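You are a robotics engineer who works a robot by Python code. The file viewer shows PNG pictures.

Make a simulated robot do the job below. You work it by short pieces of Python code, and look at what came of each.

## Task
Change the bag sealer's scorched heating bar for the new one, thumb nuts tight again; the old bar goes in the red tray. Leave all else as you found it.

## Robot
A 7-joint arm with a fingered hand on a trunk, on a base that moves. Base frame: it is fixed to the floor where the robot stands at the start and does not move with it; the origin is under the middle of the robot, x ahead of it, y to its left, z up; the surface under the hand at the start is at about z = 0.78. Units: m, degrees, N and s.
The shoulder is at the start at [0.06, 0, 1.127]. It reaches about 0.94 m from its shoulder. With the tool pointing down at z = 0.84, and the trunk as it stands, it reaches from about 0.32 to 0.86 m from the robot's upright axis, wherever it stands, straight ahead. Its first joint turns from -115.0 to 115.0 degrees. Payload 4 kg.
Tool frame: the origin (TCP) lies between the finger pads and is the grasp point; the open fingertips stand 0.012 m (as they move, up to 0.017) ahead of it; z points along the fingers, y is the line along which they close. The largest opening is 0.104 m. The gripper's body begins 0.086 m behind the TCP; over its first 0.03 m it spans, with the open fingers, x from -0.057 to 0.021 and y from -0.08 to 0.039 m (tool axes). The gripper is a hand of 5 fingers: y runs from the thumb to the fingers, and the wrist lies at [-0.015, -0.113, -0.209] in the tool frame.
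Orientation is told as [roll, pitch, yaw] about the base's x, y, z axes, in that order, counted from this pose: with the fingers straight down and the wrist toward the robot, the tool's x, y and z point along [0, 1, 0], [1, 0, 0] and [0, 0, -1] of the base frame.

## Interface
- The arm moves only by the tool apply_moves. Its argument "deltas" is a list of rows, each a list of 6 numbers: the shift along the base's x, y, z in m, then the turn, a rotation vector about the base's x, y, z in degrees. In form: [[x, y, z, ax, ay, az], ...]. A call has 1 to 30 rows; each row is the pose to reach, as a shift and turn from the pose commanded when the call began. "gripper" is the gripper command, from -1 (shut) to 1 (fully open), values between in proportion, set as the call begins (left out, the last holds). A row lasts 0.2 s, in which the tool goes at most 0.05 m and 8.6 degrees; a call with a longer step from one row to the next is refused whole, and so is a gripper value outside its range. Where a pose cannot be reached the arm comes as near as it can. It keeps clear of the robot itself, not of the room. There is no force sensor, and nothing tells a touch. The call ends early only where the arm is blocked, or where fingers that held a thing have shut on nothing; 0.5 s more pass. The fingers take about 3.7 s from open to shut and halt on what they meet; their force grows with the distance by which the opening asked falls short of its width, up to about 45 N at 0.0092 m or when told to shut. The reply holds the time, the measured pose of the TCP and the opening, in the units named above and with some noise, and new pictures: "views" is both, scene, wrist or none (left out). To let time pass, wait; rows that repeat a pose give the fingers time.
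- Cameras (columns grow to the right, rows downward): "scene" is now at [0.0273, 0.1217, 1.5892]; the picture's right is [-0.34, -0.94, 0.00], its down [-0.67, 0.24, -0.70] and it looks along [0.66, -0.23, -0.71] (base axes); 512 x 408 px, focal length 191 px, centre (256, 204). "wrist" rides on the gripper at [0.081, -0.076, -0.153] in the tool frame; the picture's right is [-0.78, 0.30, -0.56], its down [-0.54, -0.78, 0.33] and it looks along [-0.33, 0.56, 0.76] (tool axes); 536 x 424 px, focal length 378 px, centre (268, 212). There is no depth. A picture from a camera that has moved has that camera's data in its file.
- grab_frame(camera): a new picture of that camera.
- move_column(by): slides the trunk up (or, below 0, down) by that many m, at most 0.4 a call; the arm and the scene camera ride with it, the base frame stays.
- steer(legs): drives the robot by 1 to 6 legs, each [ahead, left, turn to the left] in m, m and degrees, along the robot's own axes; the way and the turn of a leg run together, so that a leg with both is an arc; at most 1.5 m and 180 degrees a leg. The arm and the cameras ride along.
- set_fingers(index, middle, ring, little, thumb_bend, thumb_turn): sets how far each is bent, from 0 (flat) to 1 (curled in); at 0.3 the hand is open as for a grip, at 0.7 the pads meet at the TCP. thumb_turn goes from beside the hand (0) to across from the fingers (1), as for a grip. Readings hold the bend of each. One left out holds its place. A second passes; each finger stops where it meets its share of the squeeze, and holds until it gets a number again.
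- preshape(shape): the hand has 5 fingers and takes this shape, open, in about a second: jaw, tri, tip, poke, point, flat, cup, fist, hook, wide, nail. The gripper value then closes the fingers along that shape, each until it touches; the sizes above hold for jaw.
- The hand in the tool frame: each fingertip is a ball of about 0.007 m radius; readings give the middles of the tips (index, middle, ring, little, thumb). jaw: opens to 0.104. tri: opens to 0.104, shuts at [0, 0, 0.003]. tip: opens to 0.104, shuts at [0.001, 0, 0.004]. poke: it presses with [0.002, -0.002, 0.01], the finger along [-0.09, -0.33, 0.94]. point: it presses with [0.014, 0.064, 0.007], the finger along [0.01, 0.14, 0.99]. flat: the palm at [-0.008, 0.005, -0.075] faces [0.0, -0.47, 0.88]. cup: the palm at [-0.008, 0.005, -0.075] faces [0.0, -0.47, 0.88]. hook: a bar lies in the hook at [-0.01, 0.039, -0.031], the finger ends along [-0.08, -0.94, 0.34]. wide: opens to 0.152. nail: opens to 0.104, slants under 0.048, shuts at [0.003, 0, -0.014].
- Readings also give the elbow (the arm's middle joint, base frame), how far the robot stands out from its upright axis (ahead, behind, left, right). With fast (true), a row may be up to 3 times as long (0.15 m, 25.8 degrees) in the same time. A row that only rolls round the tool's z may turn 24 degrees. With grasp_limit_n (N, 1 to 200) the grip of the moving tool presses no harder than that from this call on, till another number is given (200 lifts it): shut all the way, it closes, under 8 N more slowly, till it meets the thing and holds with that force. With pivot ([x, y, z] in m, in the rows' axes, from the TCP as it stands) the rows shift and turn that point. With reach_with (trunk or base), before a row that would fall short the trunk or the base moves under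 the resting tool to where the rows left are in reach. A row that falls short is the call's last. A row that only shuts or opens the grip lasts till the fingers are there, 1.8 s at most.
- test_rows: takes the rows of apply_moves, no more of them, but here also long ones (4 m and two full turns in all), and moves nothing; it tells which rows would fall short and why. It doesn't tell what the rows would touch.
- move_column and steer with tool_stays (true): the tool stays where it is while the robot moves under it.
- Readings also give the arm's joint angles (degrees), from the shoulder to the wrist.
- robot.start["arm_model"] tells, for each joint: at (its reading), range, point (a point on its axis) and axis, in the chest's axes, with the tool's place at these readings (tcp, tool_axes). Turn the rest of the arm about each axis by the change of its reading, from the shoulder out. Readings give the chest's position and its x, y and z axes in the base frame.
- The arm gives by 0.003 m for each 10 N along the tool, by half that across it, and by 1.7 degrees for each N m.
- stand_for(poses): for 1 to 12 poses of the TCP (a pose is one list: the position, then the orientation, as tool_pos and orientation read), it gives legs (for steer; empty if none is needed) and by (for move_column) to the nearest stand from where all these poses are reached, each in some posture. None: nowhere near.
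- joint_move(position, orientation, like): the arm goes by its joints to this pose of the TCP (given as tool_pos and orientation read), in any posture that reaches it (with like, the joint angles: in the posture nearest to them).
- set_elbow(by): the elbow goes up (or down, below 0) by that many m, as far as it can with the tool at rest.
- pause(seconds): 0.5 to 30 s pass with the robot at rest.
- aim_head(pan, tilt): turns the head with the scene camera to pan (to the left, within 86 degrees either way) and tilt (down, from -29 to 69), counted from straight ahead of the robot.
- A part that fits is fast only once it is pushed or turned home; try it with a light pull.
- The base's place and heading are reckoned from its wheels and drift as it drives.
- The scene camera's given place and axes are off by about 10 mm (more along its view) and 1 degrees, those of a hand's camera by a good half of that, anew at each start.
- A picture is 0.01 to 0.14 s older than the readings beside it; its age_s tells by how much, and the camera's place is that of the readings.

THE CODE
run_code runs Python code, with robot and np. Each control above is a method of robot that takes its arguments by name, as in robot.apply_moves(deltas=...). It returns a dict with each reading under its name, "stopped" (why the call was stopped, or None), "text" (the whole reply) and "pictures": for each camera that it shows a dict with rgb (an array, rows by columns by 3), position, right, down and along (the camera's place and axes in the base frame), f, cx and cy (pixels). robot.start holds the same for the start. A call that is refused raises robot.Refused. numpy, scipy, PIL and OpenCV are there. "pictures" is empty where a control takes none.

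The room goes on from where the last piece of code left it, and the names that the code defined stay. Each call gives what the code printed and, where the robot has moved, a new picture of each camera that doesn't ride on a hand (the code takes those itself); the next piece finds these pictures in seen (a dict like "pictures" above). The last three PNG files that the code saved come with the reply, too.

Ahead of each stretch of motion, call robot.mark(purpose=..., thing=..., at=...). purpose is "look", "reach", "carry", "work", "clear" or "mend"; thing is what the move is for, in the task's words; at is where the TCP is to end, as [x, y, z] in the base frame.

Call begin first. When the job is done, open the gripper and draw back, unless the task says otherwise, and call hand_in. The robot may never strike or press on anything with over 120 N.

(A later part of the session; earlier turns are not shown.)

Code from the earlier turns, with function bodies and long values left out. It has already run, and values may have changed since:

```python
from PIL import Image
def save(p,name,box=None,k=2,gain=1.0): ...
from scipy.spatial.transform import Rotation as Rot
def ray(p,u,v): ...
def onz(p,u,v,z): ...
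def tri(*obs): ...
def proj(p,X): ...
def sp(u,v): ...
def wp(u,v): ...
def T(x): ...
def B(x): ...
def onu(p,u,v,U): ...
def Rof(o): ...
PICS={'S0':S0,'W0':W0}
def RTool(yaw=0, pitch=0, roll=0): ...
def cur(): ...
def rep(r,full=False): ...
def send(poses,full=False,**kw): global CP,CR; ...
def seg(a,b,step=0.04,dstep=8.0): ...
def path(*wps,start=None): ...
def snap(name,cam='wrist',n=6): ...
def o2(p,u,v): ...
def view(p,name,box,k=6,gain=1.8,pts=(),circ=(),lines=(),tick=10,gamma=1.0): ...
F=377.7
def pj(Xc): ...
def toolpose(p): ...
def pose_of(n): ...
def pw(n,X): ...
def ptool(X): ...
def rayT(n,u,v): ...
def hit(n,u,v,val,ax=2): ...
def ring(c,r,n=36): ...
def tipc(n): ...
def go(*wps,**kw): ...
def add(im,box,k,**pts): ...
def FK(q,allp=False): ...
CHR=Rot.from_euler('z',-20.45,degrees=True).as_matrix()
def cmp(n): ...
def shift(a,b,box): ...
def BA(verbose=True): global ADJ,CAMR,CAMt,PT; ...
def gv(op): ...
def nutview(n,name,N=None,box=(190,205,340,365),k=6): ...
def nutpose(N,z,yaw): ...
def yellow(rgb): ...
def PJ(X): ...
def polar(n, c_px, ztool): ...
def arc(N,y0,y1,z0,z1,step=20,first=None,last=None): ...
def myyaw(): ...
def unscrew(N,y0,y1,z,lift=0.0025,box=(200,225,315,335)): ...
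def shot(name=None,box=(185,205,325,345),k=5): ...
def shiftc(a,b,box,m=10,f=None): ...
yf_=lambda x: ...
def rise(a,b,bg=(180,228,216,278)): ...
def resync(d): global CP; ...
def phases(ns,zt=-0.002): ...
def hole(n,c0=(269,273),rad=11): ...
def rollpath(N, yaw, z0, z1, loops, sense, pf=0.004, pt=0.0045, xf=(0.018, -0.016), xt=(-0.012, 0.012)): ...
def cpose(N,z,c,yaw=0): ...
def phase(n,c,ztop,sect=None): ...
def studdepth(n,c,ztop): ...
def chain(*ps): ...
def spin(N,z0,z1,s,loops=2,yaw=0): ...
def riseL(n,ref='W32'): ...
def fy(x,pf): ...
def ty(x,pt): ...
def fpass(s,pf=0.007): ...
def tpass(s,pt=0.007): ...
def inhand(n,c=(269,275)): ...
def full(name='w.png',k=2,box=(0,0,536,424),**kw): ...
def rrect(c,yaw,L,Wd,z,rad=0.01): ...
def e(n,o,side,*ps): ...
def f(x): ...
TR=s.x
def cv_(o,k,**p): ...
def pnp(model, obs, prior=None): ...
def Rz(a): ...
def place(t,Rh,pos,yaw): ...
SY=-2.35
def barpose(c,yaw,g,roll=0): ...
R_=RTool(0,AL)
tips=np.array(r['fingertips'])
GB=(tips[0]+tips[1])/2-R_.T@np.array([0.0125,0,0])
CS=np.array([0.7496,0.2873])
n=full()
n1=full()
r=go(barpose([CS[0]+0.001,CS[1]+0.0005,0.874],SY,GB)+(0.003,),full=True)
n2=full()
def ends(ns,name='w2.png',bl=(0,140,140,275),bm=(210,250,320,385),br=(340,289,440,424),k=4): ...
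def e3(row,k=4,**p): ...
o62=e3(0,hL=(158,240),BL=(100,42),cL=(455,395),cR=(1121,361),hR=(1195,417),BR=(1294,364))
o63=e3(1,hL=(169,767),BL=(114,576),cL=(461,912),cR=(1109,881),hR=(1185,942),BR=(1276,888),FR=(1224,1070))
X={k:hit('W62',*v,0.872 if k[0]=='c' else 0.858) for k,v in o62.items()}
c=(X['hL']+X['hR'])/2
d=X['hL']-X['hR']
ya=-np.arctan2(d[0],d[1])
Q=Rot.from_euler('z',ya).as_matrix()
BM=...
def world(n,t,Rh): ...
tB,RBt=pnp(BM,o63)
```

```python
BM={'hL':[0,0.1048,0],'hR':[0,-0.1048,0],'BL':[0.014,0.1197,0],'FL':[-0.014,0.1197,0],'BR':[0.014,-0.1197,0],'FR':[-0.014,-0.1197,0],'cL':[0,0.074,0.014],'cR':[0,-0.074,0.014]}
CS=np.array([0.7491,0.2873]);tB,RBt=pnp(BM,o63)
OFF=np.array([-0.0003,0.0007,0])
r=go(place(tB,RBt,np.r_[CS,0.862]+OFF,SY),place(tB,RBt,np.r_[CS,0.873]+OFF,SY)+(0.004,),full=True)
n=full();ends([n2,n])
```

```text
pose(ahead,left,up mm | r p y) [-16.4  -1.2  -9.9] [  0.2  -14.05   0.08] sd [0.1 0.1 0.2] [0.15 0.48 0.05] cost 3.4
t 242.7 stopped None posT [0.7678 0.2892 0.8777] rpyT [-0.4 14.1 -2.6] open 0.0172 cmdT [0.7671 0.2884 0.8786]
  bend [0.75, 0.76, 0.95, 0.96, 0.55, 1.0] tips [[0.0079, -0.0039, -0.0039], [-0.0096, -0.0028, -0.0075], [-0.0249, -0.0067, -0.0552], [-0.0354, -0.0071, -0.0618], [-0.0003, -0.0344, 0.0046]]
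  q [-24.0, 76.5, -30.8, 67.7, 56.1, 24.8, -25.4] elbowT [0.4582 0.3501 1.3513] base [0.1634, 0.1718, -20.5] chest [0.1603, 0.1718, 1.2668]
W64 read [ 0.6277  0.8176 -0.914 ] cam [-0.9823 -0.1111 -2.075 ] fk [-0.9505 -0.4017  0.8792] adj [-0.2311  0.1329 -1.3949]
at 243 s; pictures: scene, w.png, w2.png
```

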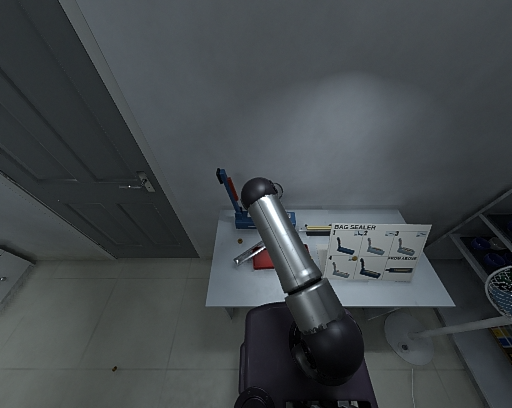

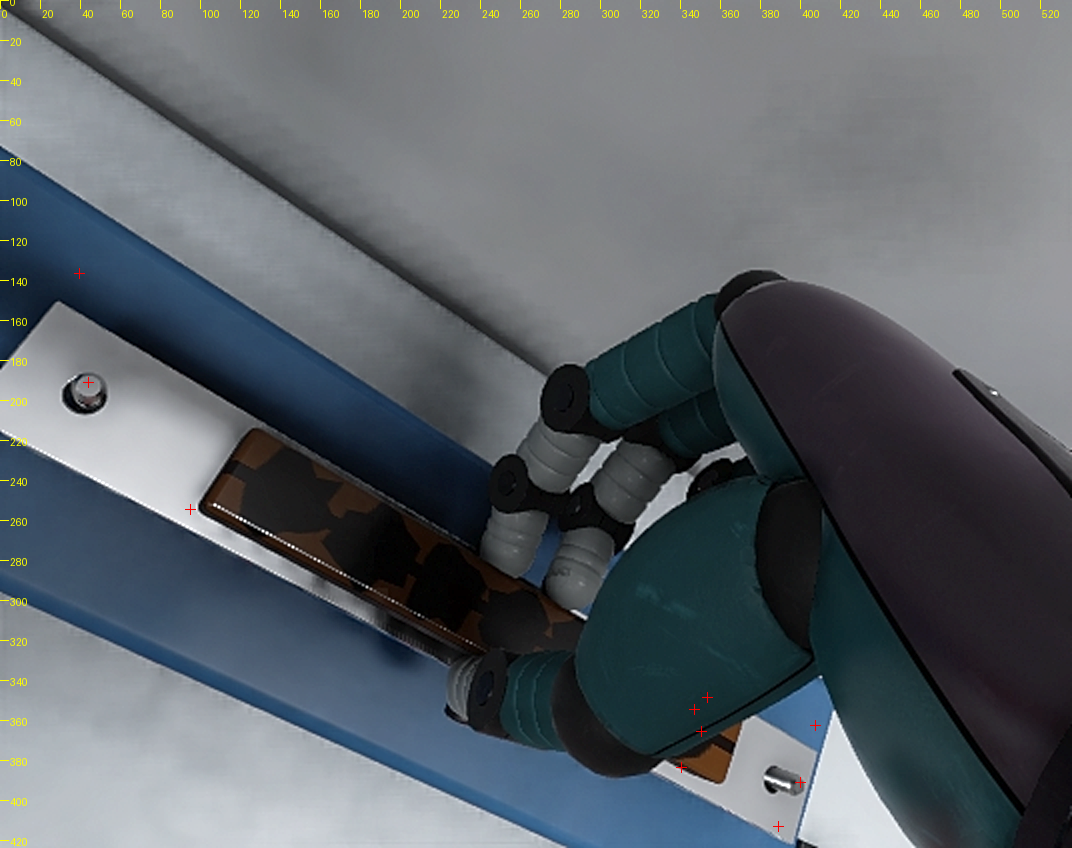

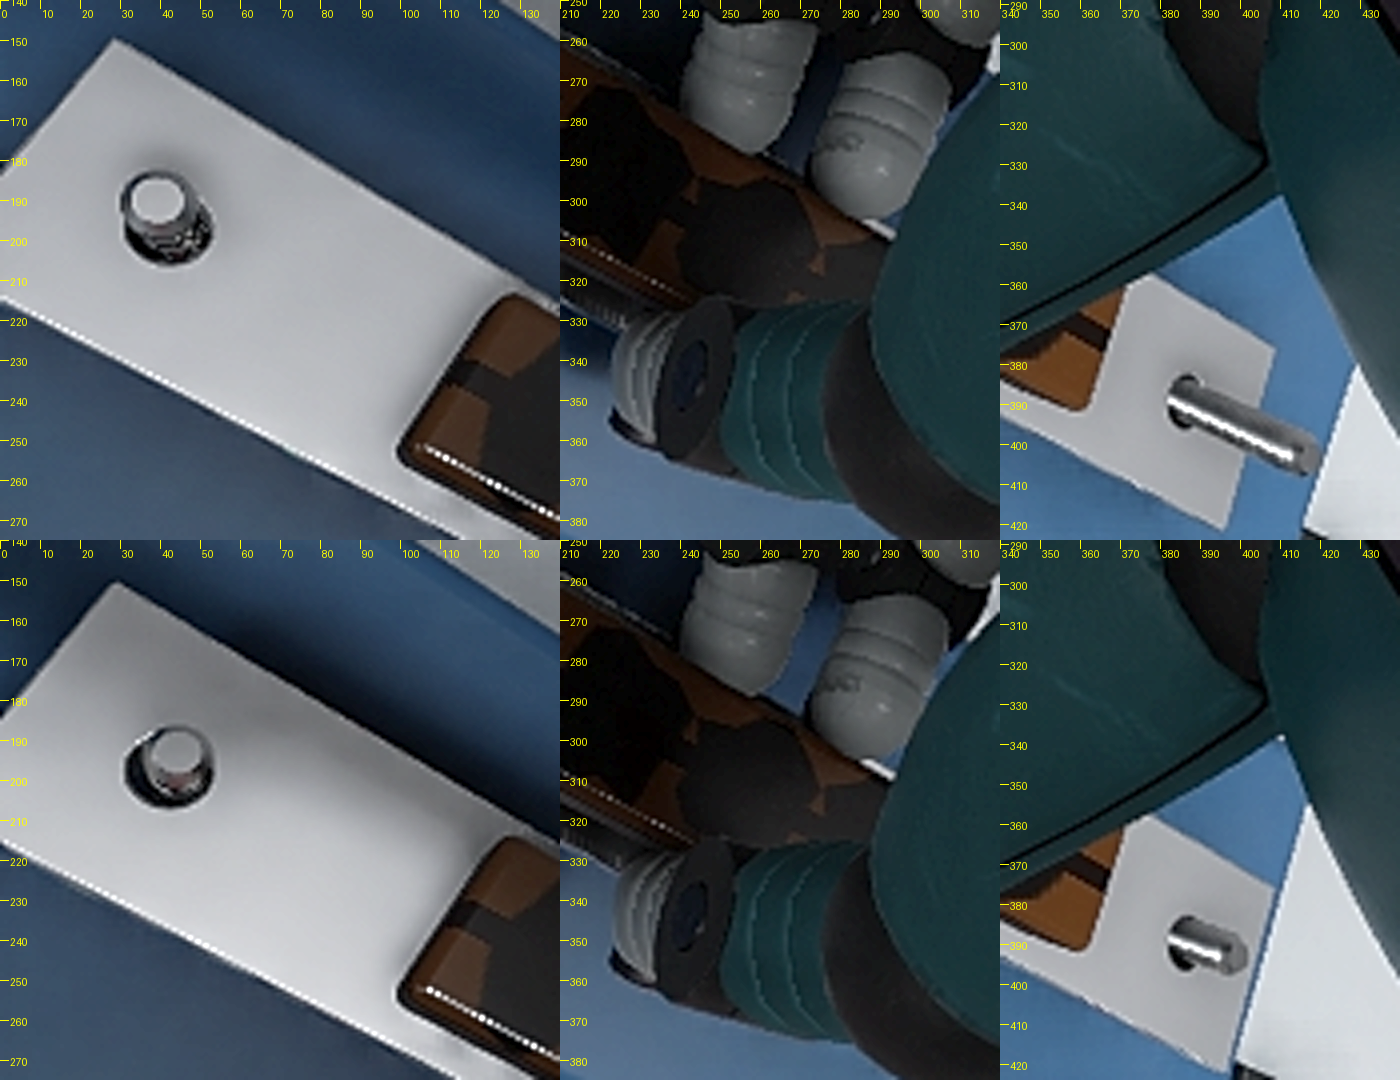

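```python
OFF=np.array([0.0002,0.0005,0])
r=go(place(tB,RBt,np.r_[CS,0.891]+OFF,SY)+(0.0045,),place(tB,RBt,np.r_[CS,0.902]+OFF,SY)+(0.011,),full=True)
n3=full();ends([n,n3])
def hittool(u,v,val,ax=0):
    d=CAMR@np.array([(u-268)/F,(v-212)/F,1]);return CAMt+d*(val-CAMt[ax])/d[ax]
for nm,uv,xs in [('DIP',(253,241),(0.016,0.019)),('PIP',(282,198),(0.017,0.021)),('thumbIP',(243,345),(0.012,0.02))]:
    for x in xs: q=hittool(*uv,x);print(nm,q,RBt.T@(q-tB))
print([RBt.T@(np.array(t)-tB) for t in r['fingertips']])
```

```text
t 244.4 stopped None posT [0.7668 0.2884 0.9076] rpyT [-0.3 14.1 -2.3] open 0.0172 cmdT [0.7676 0.2882 0.9076]
  bend [0.75, 0.76, 0.95, 0.96, 0.55, 1.0] tips [[0.0079, -0.0039, -0.0039], [-0.0094, -0.0036, -0.0075], [-0.0249, -0.0067, -0.0552], [-0.0354, -0.0071, -0.0618], [-0.0003, -0.0344, 0.0046]]
  q [-24.8, 73.1, -32.1, 69.6, 54.6, 26.9, -24.5] elbowT [0.4513 0.3533 1.3685] base [0.1634, 0.1719, -20.5] chest [0.16, 0.1722, 1.2686]
W65 read [-0.8289  0.1373 -0.014 ] cam [-0.3888  0.5933 -0.175 ] fk [-1.2893 -1.0089  0.7919] adj [-0.6052  0.3425 -0.0824]
DIP [ 0.016   0.0104 -0.0062] [0.0299 0.0172 0.0091]
DIP [ 0.019   0.0061 -0.0133] [0.0275 0.0202 0.0169]
PIP [ 0.017   0.0296 -0.0231] [0.0527 0.0182 0.0208]
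PIP [ 0.021   0.0226 -0.0316] [0.048  0.0222 0.0307]
thumbIP [ 0.012  -0.0421 -0.0242] [-0.0166  0.0134  0.0393]
thumbIP [ 0.02   -0.0466 -0.0398] [-0.0173  0.0214  0.0554]
[array([0.0155, 0.0091, 0.0103]), array([ 0.0166, -0.0082,  0.0138]), array([ 0.0252, -0.0235,  0.0609]), array([ 0.0264, -0.034 ,  0.0674]), array([-0.0162,  0.0009,  0.0095])]
at 244 s; pictures: scene, w.png, w2.png
```

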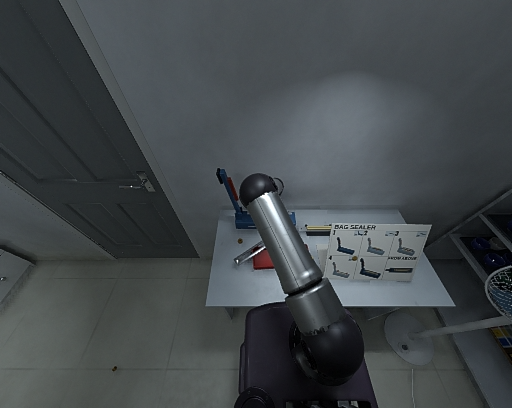

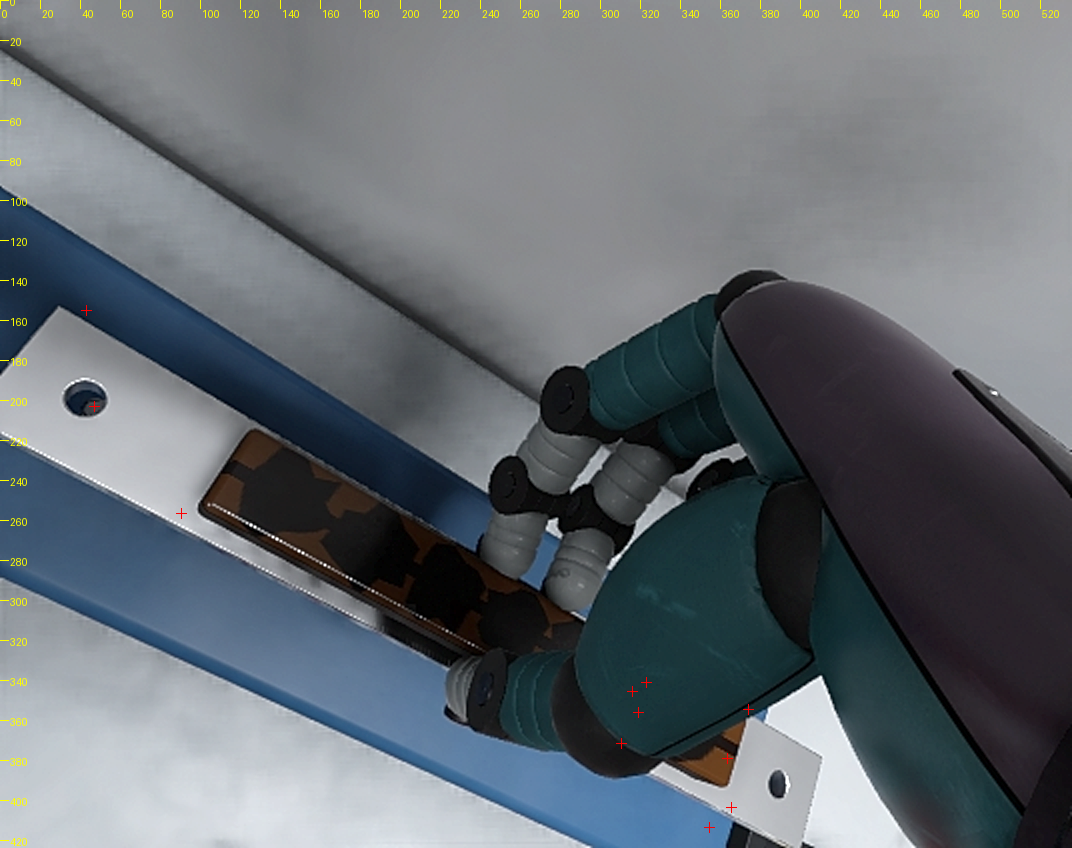

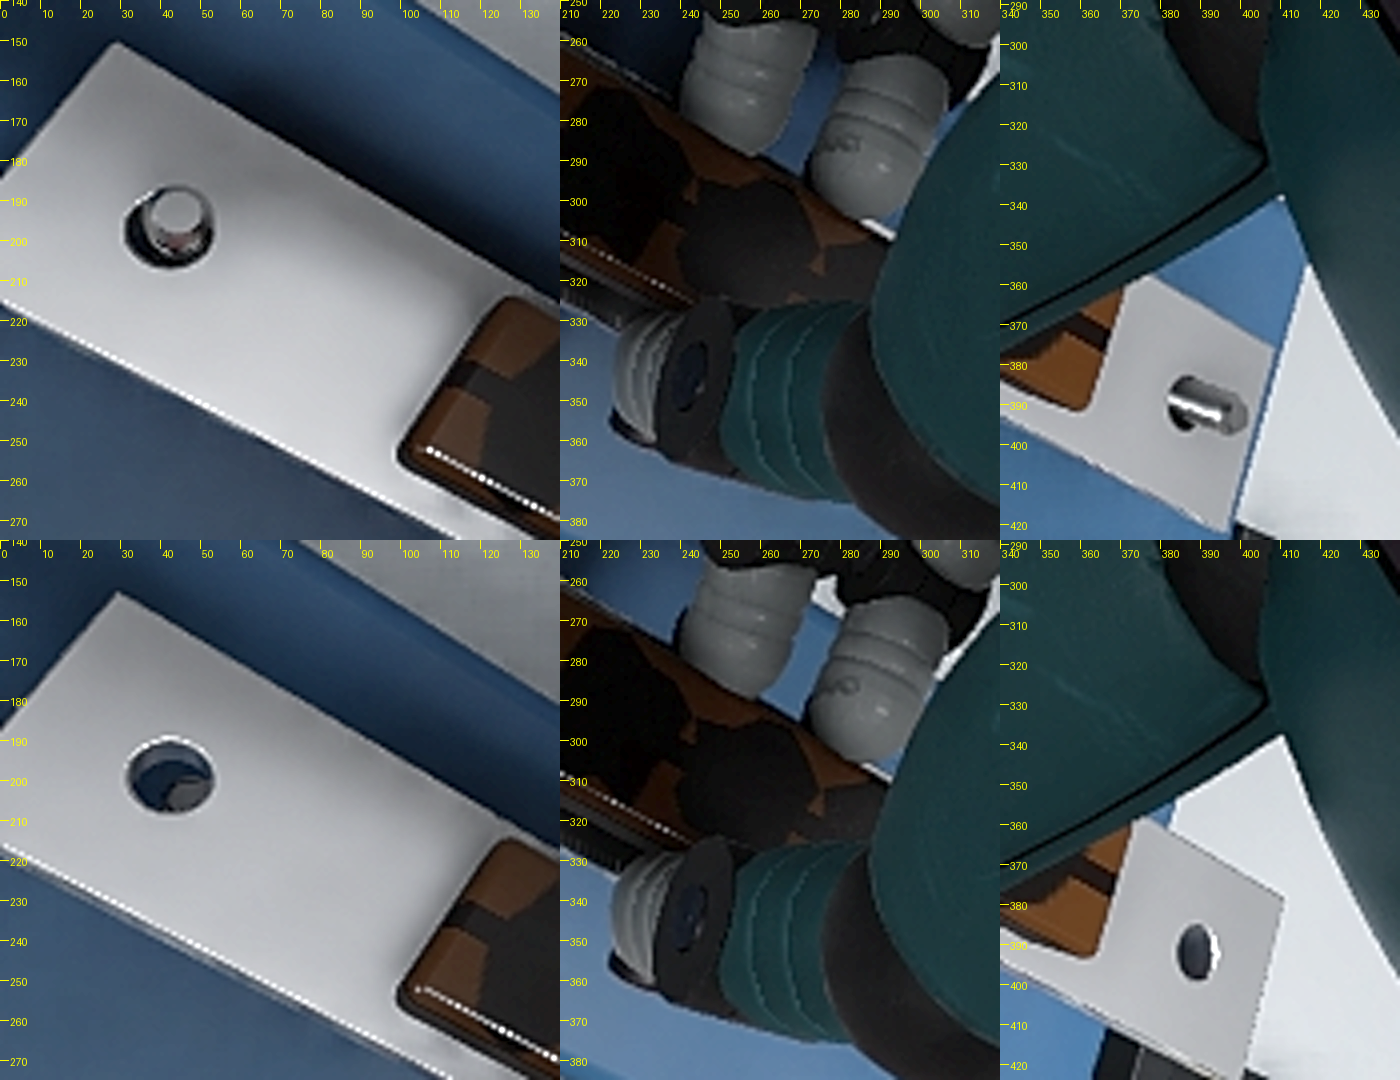

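```python
o65=e3(1,hL=(170,776),BL=(117,591),cL=(461,917),cR=(1116,886),hR=(1197,953),BR=(1286,898))
tB,RBt=pnp(BM,o65);world('W65',tB,RBt)
TB=np.r_[TR[:2],0]+Rz(TR[2])@[-0.017,-0.006,0];print(TB)
r=go(place(tB,RBt,[0.73,0.28,0.908],-2)+(0.022,),place(tB,RBt,[0.56,0.235,0.89],2.5)+(0.036,),place(tB,RBt,TB+[0.006,0,0.868],TR[2])+(0.025,),place(tB,RBt,TB+[0,0,0.845],TR[2])+(0.025,),place(tB,RBt,TB+[0,0,0.812],TR[2])+(0.017,),full=True)
n=full()
view(PICS[n],'w.png',(0,0,536,424),2,1.7,gamma=0.85,tick=20,lines=[[pw(n,x) for x in rrect(TR[:2],TR[2],TR[3],TR[4],TR[5])]],pts=list(o65.values()))
```

```text
pose(ahead,left,up mm | r p y) [-17.2  -1.6  -9.9] [ -0.85 -11.87  -0.05] sd [0.1 0.1 0.2] [0.16 0.55 0.06] cost 5.8
 world [0.7479 0.2877 0.9021] [-1.1195  2.2191 -2.4009] holes [array([0.7522, 0.3926, 0.9   ]), array([0.7435, 0.1828, 0.9041])]
[0.5185 0.2275 0.    ]
t 247.1 stopped None posT [0.5395 0.2312 0.8177] rpyT [ 0.7 11.9  3.1] open 0.0172 cmdT [0.5373 0.23   0.8182]
  bend [0.75, 0.76, 0.95, 0.96, 0.55, 1.0] tips [[0.0079, -0.0039, -0.0039], [-0.0094, -0.0036, -0.0075], [-0.0249, -0.0067, -0.0552], [-0.0354, -0.0071, -0.0618], [-0.0003, -0.0344, 0.0046]]
  q [27.2, 74.4, 26.5, 112.3, 26.4, -31.2, -53.7] elbowT [0.4477 0.0556 1.3624] base [0.1634, 0.1718, -20.5] chest [0.1592, 0.1705, 1.2674]
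W66 read [ 2.2209  1.1043 -0.5094] cam [ 0.9567  1.5414 -0.5707] fk [0.7409 0.9934 0.7141] adj [ 1.4043  0.925  -0.4096]
at 247 s; pictures: scene, w.png
```

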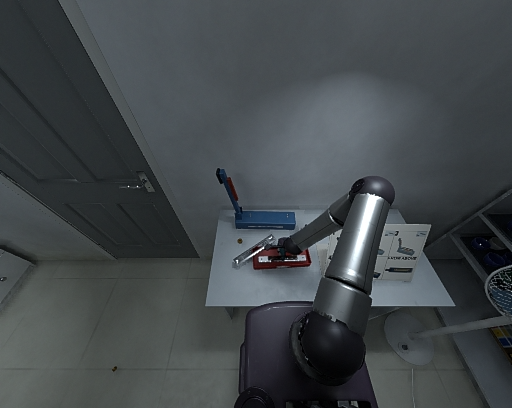

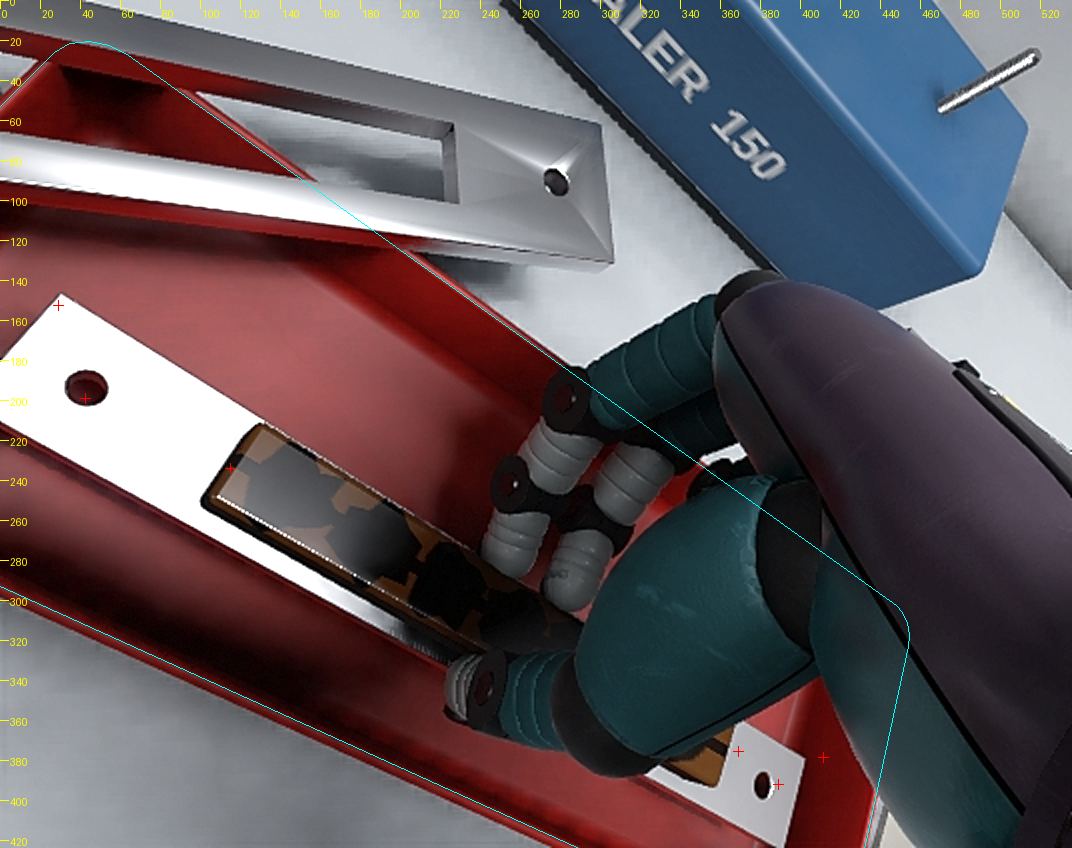

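```python
r=go(place(tB,RBt,TB+[-0.0015,0,0.796],TR[2])+(0.008,),place(tB,RBt,TB+[-0.0015,0,0.789],TR[2])+(0.0035,),full=True)
n=full()
view(PICS[n],'w.png',(0,0,536,424),2,1.7,gamma=0.85,tick=20,lines=[[pw(n,x) for x in rrect(TR[:2],TR[2],TR[3],TR[4],TR[5])]],pts=list(o65.values()))
print(hit('W66',470,55,0.7447,0),hit('W66',517,26.5,0.7447,0))
```

```text
t 248.5 stopped None posT [0.536  0.2315 0.7979] rpyT [ 0.6 11.9  3.1] open 0.0173 cmdT [0.5358 0.23   0.7952]
  bend [0.75, 0.76, 0.95, 0.96, 0.55, 1.0] tips [[0.0079, -0.0039, -0.0039], [-0.0094, -0.0036, -0.0075], [-0.0249, -0.0067, -0.0552], [-0.0354, -0.0071, -0.0618], [-0.0003, -0.0344, 0.0046]]
  q [27.3, 78.2, 26.0, 110.1, 24.0, -32.3, -53.1] elbowT [0.4533 0.0536 1.3411] base [0.1634, 0.1718, -20.5] chest [0.1587, 0.1707, 1.2675]
W67 read [0.2009 1.4194 2.6906] cam [-0.3627  1.6859  2.0293] fk [0.329  0.9242 2.2097] adj [-0.2127  1.1003  2.5305]
[0.7447 0.1825 0.8485] [0.7447 0.1835 0.8804]
at 249 s; pictures: scene, w.png
```

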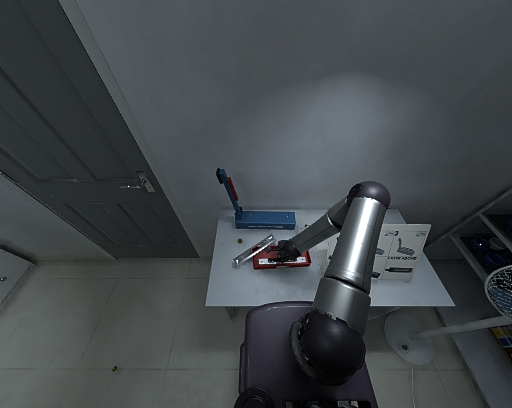

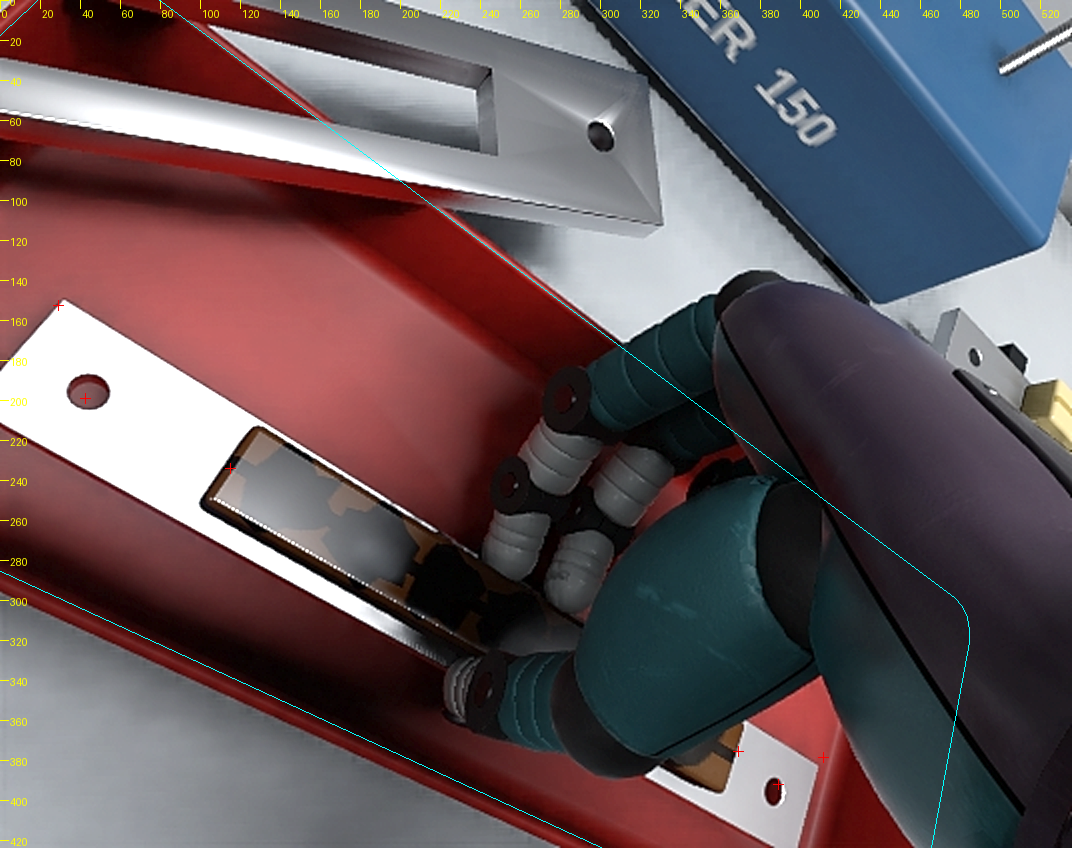

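```python
robot.mark(purpose='clear',thing='scorched heating bar',at=list(B([0.54,0.23,0.85])))
r=robot.set_fingers(thumb_bend=0.45);rep(r,True)
p0,R1=cur()
r=go((p0+[0.002,0,0.006],R1),(p0+[0.002,0,0.055],R1,0.025),full=True)
n=full('w2.png')
CN=np.array([0.6983,0.0]);AL=19
robot.mark(purpose='reach',thing='new heating bar',at=list(B(barpose([CN[0],CN[1],0.811],-0.4,GB,4)[0])))
r=go(([0.60,0.20,0.905],RTool(2,15,2)),([0.69,0.10,0.925],RTool(0,19,4)),barpose([CN[0]+0.006,CN[1],0.915],-0.4,GB,4),full=True)
n=full();save(snap('S69','scene',8),'s.png',(270,170,450,300),6,1.5)
def clear(r,edge=(0.590,1.028)):
    q=r['joint angles'];ch=np.array(r['chest position']);pts=[T(ch+CHR@p) for p in FK(q,True)[2]]
    E_,W_=pts[3],pts[5];ts=np.linspace(0,1,71)[:,None];S=E_+(W_-E_)*ts
    d=np.sqrt((S[:,0]-edge[0])**2+(S[:,2]-edge[1])**2+np.clip(S[:,1]-0.042,0,1)**2)
    print('elbow',E_,'wrist',W_,'forearm axis to card edge',d.min().round(4))
clear(r)
```

```text
t 249.8 stopped None posT [0.5367 0.2308 0.7965] rpyT [ 0.7 12.   3.1] open 0.0282 cmdT [0.5358 0.23   0.7952]
  bend [0.75, 0.76, 0.95, 0.96, 0.47, 1.0] tips [[0.0079, -0.0039, -0.0039], [-0.0094, -0.0036, -0.0075], [-0.0249, -0.0067, -0.0552], [-0.0354, -0.0071, -0.0618], [-0.0025, -0.0449, 0.0024]]
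  q [27.3, 78.3, 25.9, 110.1, 24.0, -32.3, -53.1] elbowT [0.4522 0.0556 1.3374] base [0.1634, 0.1718, -20.5] chest [0.1591, 0.1706, 1.2674]
t 251.0 stopped None posT [0.5372 0.2313 0.8519] rpyT [ 0.7 12.   3.1] open 0.0258 cmdT [0.5378 0.23   0.8502]
  bend [0.75, 0.76, 0.95, 0.96, 0.51, 1.0] tips [[0.0079, -0.0039, -0.0039], [-0.0104, -0.0056, -0.0065], [-0.0249, -0.0067, -0.0552], [-0.0354, -0.0071, -0.0618], [-0.0014, -0.0432, 0.0035]]
  q [27.0, 68.3, 26.9, 115.9, 29.6, -29.2, -54.1] elbowT [0.4349 0.0644 1.3999] base [0.1634, 0.1718, -20.5] chest [0.1585, 0.1718, 1.2693]
W68 read [-0.5602  1.2318  1.6906] cam [-1.4997  1.3614  1.1293] fk [-1.1967  0.5148  1.3357] adj [-1.3707  0.9767  1.4606]
t 254.1 stopped None posT [0.7226 0.0015 0.9052] rpyT [ 3.8 19.  -0.3] open 0.0253 cmdT [0.7207 0.0025 0.9052]
  bend [0.75, 0.76, 0.95, 0.96, 0.52, 1.0] tips [[0.0079, -0.0039, -0.0039], [-0.0104, -0.0056, -0.0065], [-0.0249, -0.0067, -0.0552], [-0.0354, -0.0071, -0.0618], [-0.0014, -0.0432, 0.0035]]
  q [15.9, 72.1, -15.5, 62.9, 42.2, 36.2, -49.7] elbowT [0.4671 0.1232 1.3744] base [0.1634, 0.1718, -20.5] chest [0.1591, 0.1702, 1.2684]
W69 read [ 1.8593 -0.9484  0.0349] cam [ 0.5239 -1.3469 -0.3626] fk [-1.1646 -0.9514 -0.0246] adj [ 1.2818 -1.4619 -0.0262]
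elbow [0.47   0.1205 1.3764] wrist [ 0.681  -0.0281  1.1398] forearm axis to card edge 0.1441
at 254 s; pictures: scene, w2.png, w.png, s.png
```

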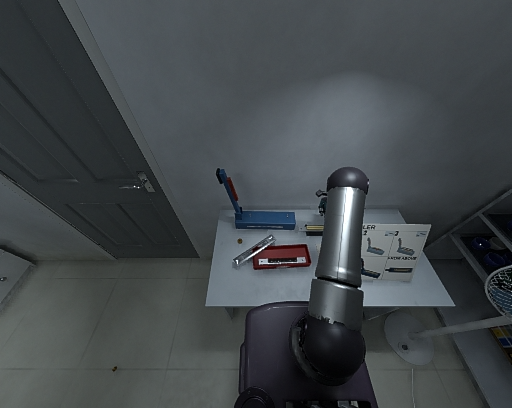

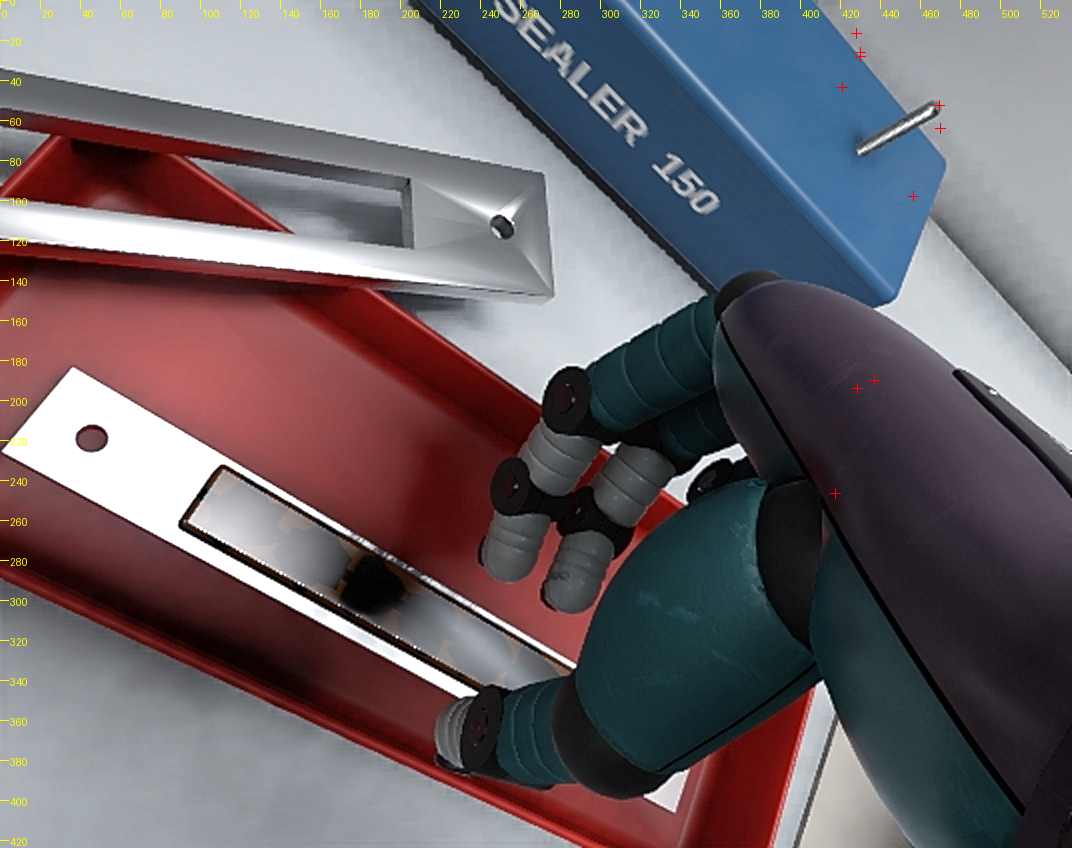

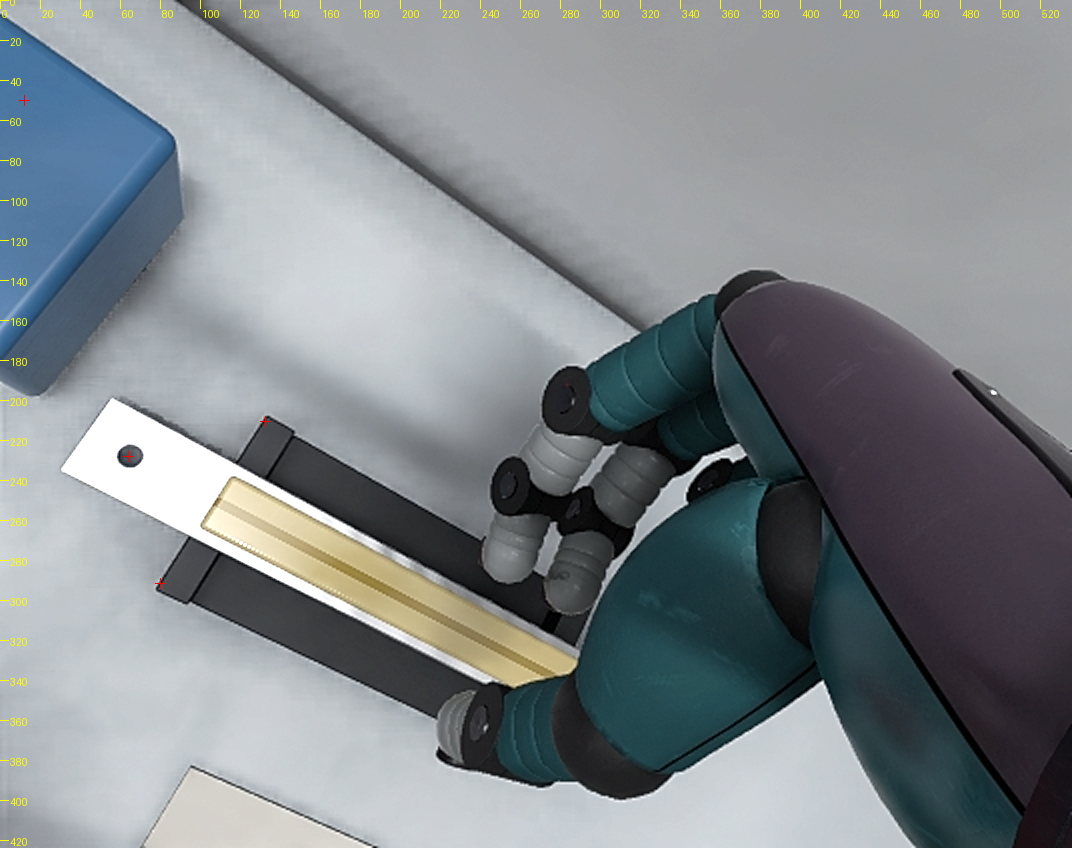

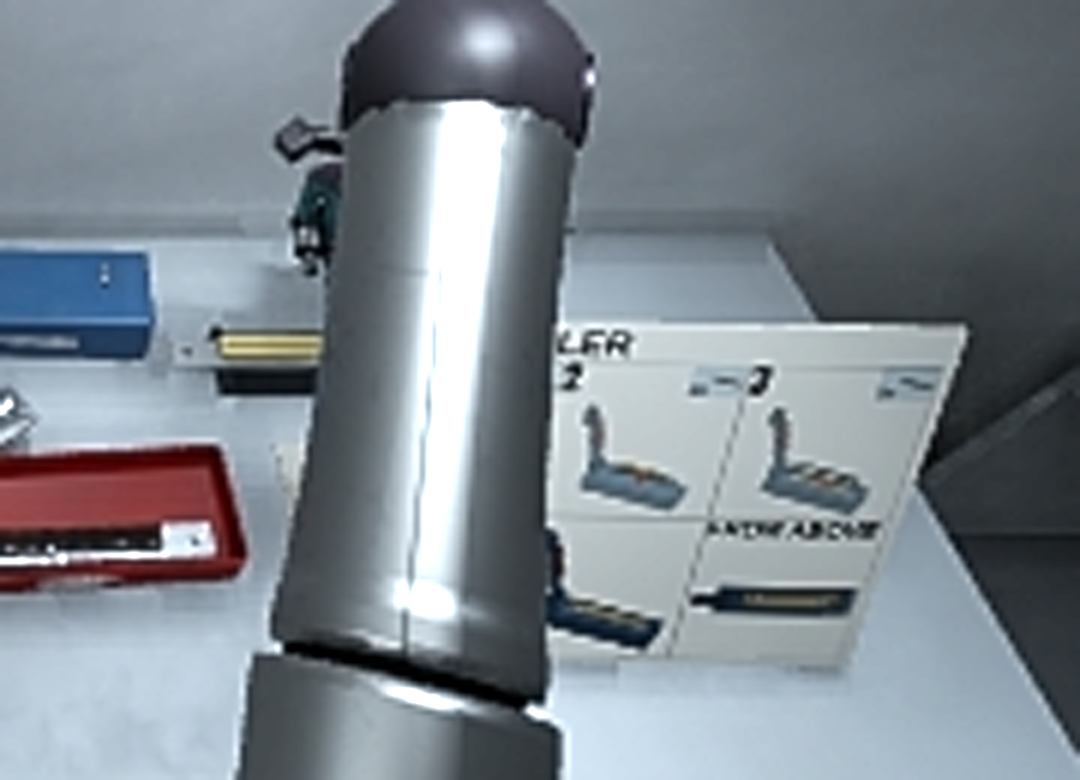

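```python
cb=hit('W69',95.5,383.5,0.782);print('card base corner',cb,'top',hit('W0',327,127,cb[1],1),hit('W0',50,342.5,cb[1],1))
print([hit('W69',u/2,v/2,z) for u,v,z in[(130.5,456,0.803),(218,502,0.817),(560,675,0.817)]])
tips=np.array(r['fingertips']);R_=RTool(0,AL,4);print([R_@t for t in tips[[0,1,4]]])
GB=(tips[0]+tips[1])/2-R_.T@np.array([0.0155,0,0]);print(GB,R_@GB)
r=go(barpose([CN[0]+0.002,CN[1]+0.001,0.85],-0.4,GB,4)+(0.03,),barpose([CN[0]+0.002,CN[1]+0.001,0.831],-0.4,GB,4)+(0.012,),full=True)
n=full();clear(r);ends([n])
```

```text
card base corner [0.6151 0.0331 0.782 ] top [0.5816 0.0331 1.0378] [0.4481 0.0331 0.5659]
[array([0.6995, 0.1036, 0.803 ]), array([0.6991, 0.0723, 0.817 ]), array([ 0.6995, -0.0654,  0.817 ])]
[array([-0.0022,  0.0076,  0.0055]), array([-0.0034, -0.0108,  0.0073]), array([-0.042 , -0.0012,  0.0107])]
[-0.0016 -0.0194 -0.0002] [-0.0183 -0.0016  0.0064]
t 255.6 stopped None posT [0.7197 0.0037 0.8247] rpyT [ 3.9 19.2 -0.7] open 0.0253 cmdT [0.7186 0.0025 0.8246]
  bend [0.75, 0.76, 0.95, 0.96, 0.52, 1.0] tips [[0.0079, -0.0039, -0.0039], [-0.0104, -0.0056, -0.0065], [-0.0249, -0.0067, -0.0552], [-0.0354, -0.0071, -0.0618], [-0.0014, -0.0432, 0.0035]]
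  q [16.9, 82.2, -14.0, 56.7, 44.5, 32.0, -51.2] elbowT [0.4786 0.1128 1.3142] base [0.1634, 0.1718, -20.5] chest [0.1592, 0.1702, 1.2688]
W70 read [1.1024 1.2078 0.0687] cam [-0.7887  2.6289 -0.3288] fk [-1.073   1.6848  1.9359] adj [-0.2811  1.6868 -0.0852]
elbow [0.4816 0.1109 1.3167] wrist [ 0.6792 -0.0249  1.0617] forearm axis to card edge 0.0911
at 256 s; pictures: scene, w.png, w2.png
```

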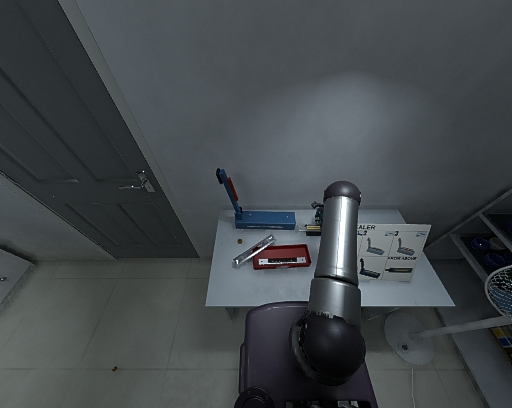

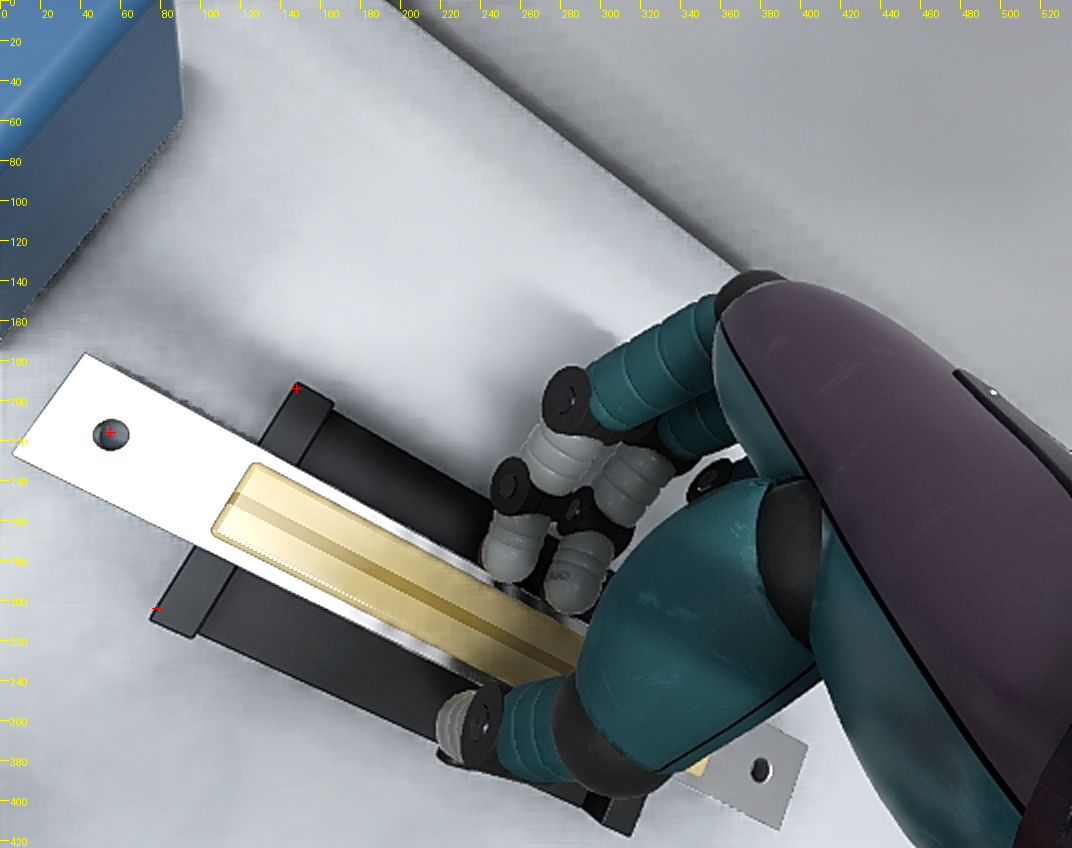

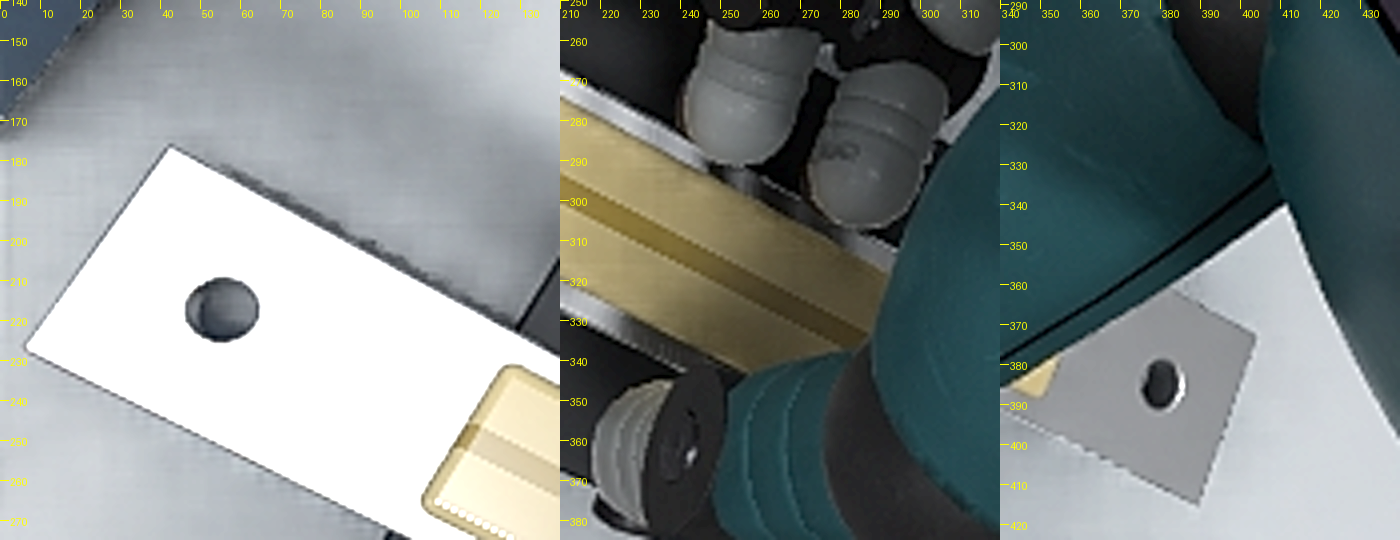

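```python
o70=e3(0,hL=(222,310),BL=(170,144),FL=(22,347),cL=(463,432),hR=(1163,385),BR=(1258,335),FR=(1199,506))
tN,RNt=pnp(BM,o70);world('W70',tN,RNt)
p_,R1=pose_of('W70');cN=p_+R1@tN;yN=Rot.from_matrix(R1@RNt).as_euler('xyz',degrees=True)[2]
print(hit('W70',*o70['hL'],0.803),hit('W70',*o70['hR'],0.803))
```

```text
pose(ahead,left,up mm | r p y) [-11.8  -7.1 -28.3] [ -4.61 -19.21   1.51] sd [0.1 0.1 0.3] [0.19 0.58 0.06] cost 3.1
 world [ 0.6977 -0.0007  0.8013] [-0.4526 -0.0974 -0.5864] holes [array([0.6988, 0.1043, 0.8005]), array([ 0.6966, -0.1057,  0.8022])]
[0.6986 0.1037 0.803 ] [ 0.6966 -0.1052  0.803 ]
at 256 s; pictures: none, as the robot has not moved
```

```python
c=np.array([0.6977,-0.0015])
r=go(barpose([c[0]+0.002,c[1],0.815],-0.5,GB,4)+(0.008,),barpose([c[0]+0.0015,c[1],0.810],-0.5,GB,4)+(0.003,),barpose([c[0],c[1],0.810],-0.5,GB,4),grasp_limit_n=16,full=True)
clear(r);n1=full()
r=robot.set_fingers(thumb_bend=0.60);rep(r,True)
n2=full();ends([n1,n2])
```

```text
t 257.2 stopped None posT [0.718  0.0002 0.8056] rpyT [ 3.9 19.  -0.6] open 0.0242 cmdT [ 0.716  -0.0001  0.8036]
  bend [0.75, 0.76, 0.95, 0.96, 0.54, 1.0] tips [[0.0079, -0.0039, -0.0039], [-0.0104, -0.0056, -0.0065], [-0.0249, -0.0067, -0.0552], [-0.0354, -0.0071, -0.0618], [-0.0014, -0.0421, 0.0029]]
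  q [17.8, 85.2, -13.4, 54.1, 44.4, 31.4, -51.6] elbowT [0.4792 0.1071 1.2977] base [0.1634, 0.1718, -20.5] chest [0.1592, 0.1702, 1.2688]
elbow [0.4818 0.1051 1.2985] wrist [ 0.6776 -0.0286  1.041 ] forearm axis to card edge 0.0776
W71 read [1.9922 0.245  1.9687] cam [1.1661 0.9997 0.4712] fk [0.0994 0.6206 2.2418] adj [1.4064 0.3624 1.3058]
t 258.2 stopped None posT [ 0.7171 -0.0007  0.8067] rpyT [ 3.8 19.2 -0.8] open 0.0177 cmdT [ 0.716  -0.0001  0.8036]
  bend [0.75, 0.75, 0.95, 0.96, 0.55, 1.0] tips [[0.0077, -0.0033, -0.0037], [-0.0102, -0.0026, -0.007], [-0.0249, -0.0067, -0.0552], [-0.0354, -0.0071, -0.0618], [0.0, -0.0334, 0.0032]]
  q [17.8, 85.1, -13.5, 54.2, 44.3, 31.6, -51.5] elbowT [0.4801 0.1068 1.3014] base [0.1633, 0.1718, -20.5] chest [0.1588, 0.1714, 1.2686]
W72 read [ 1.0356 -0.6353  3.0687] cam [-0.175   0.2987  2.4712] fk [-0.9139  0.2503  2.8606] adj [ 0.0179 -0.4903  2.8548]
at 258 s; pictures: scene, w.png, w2.png
```

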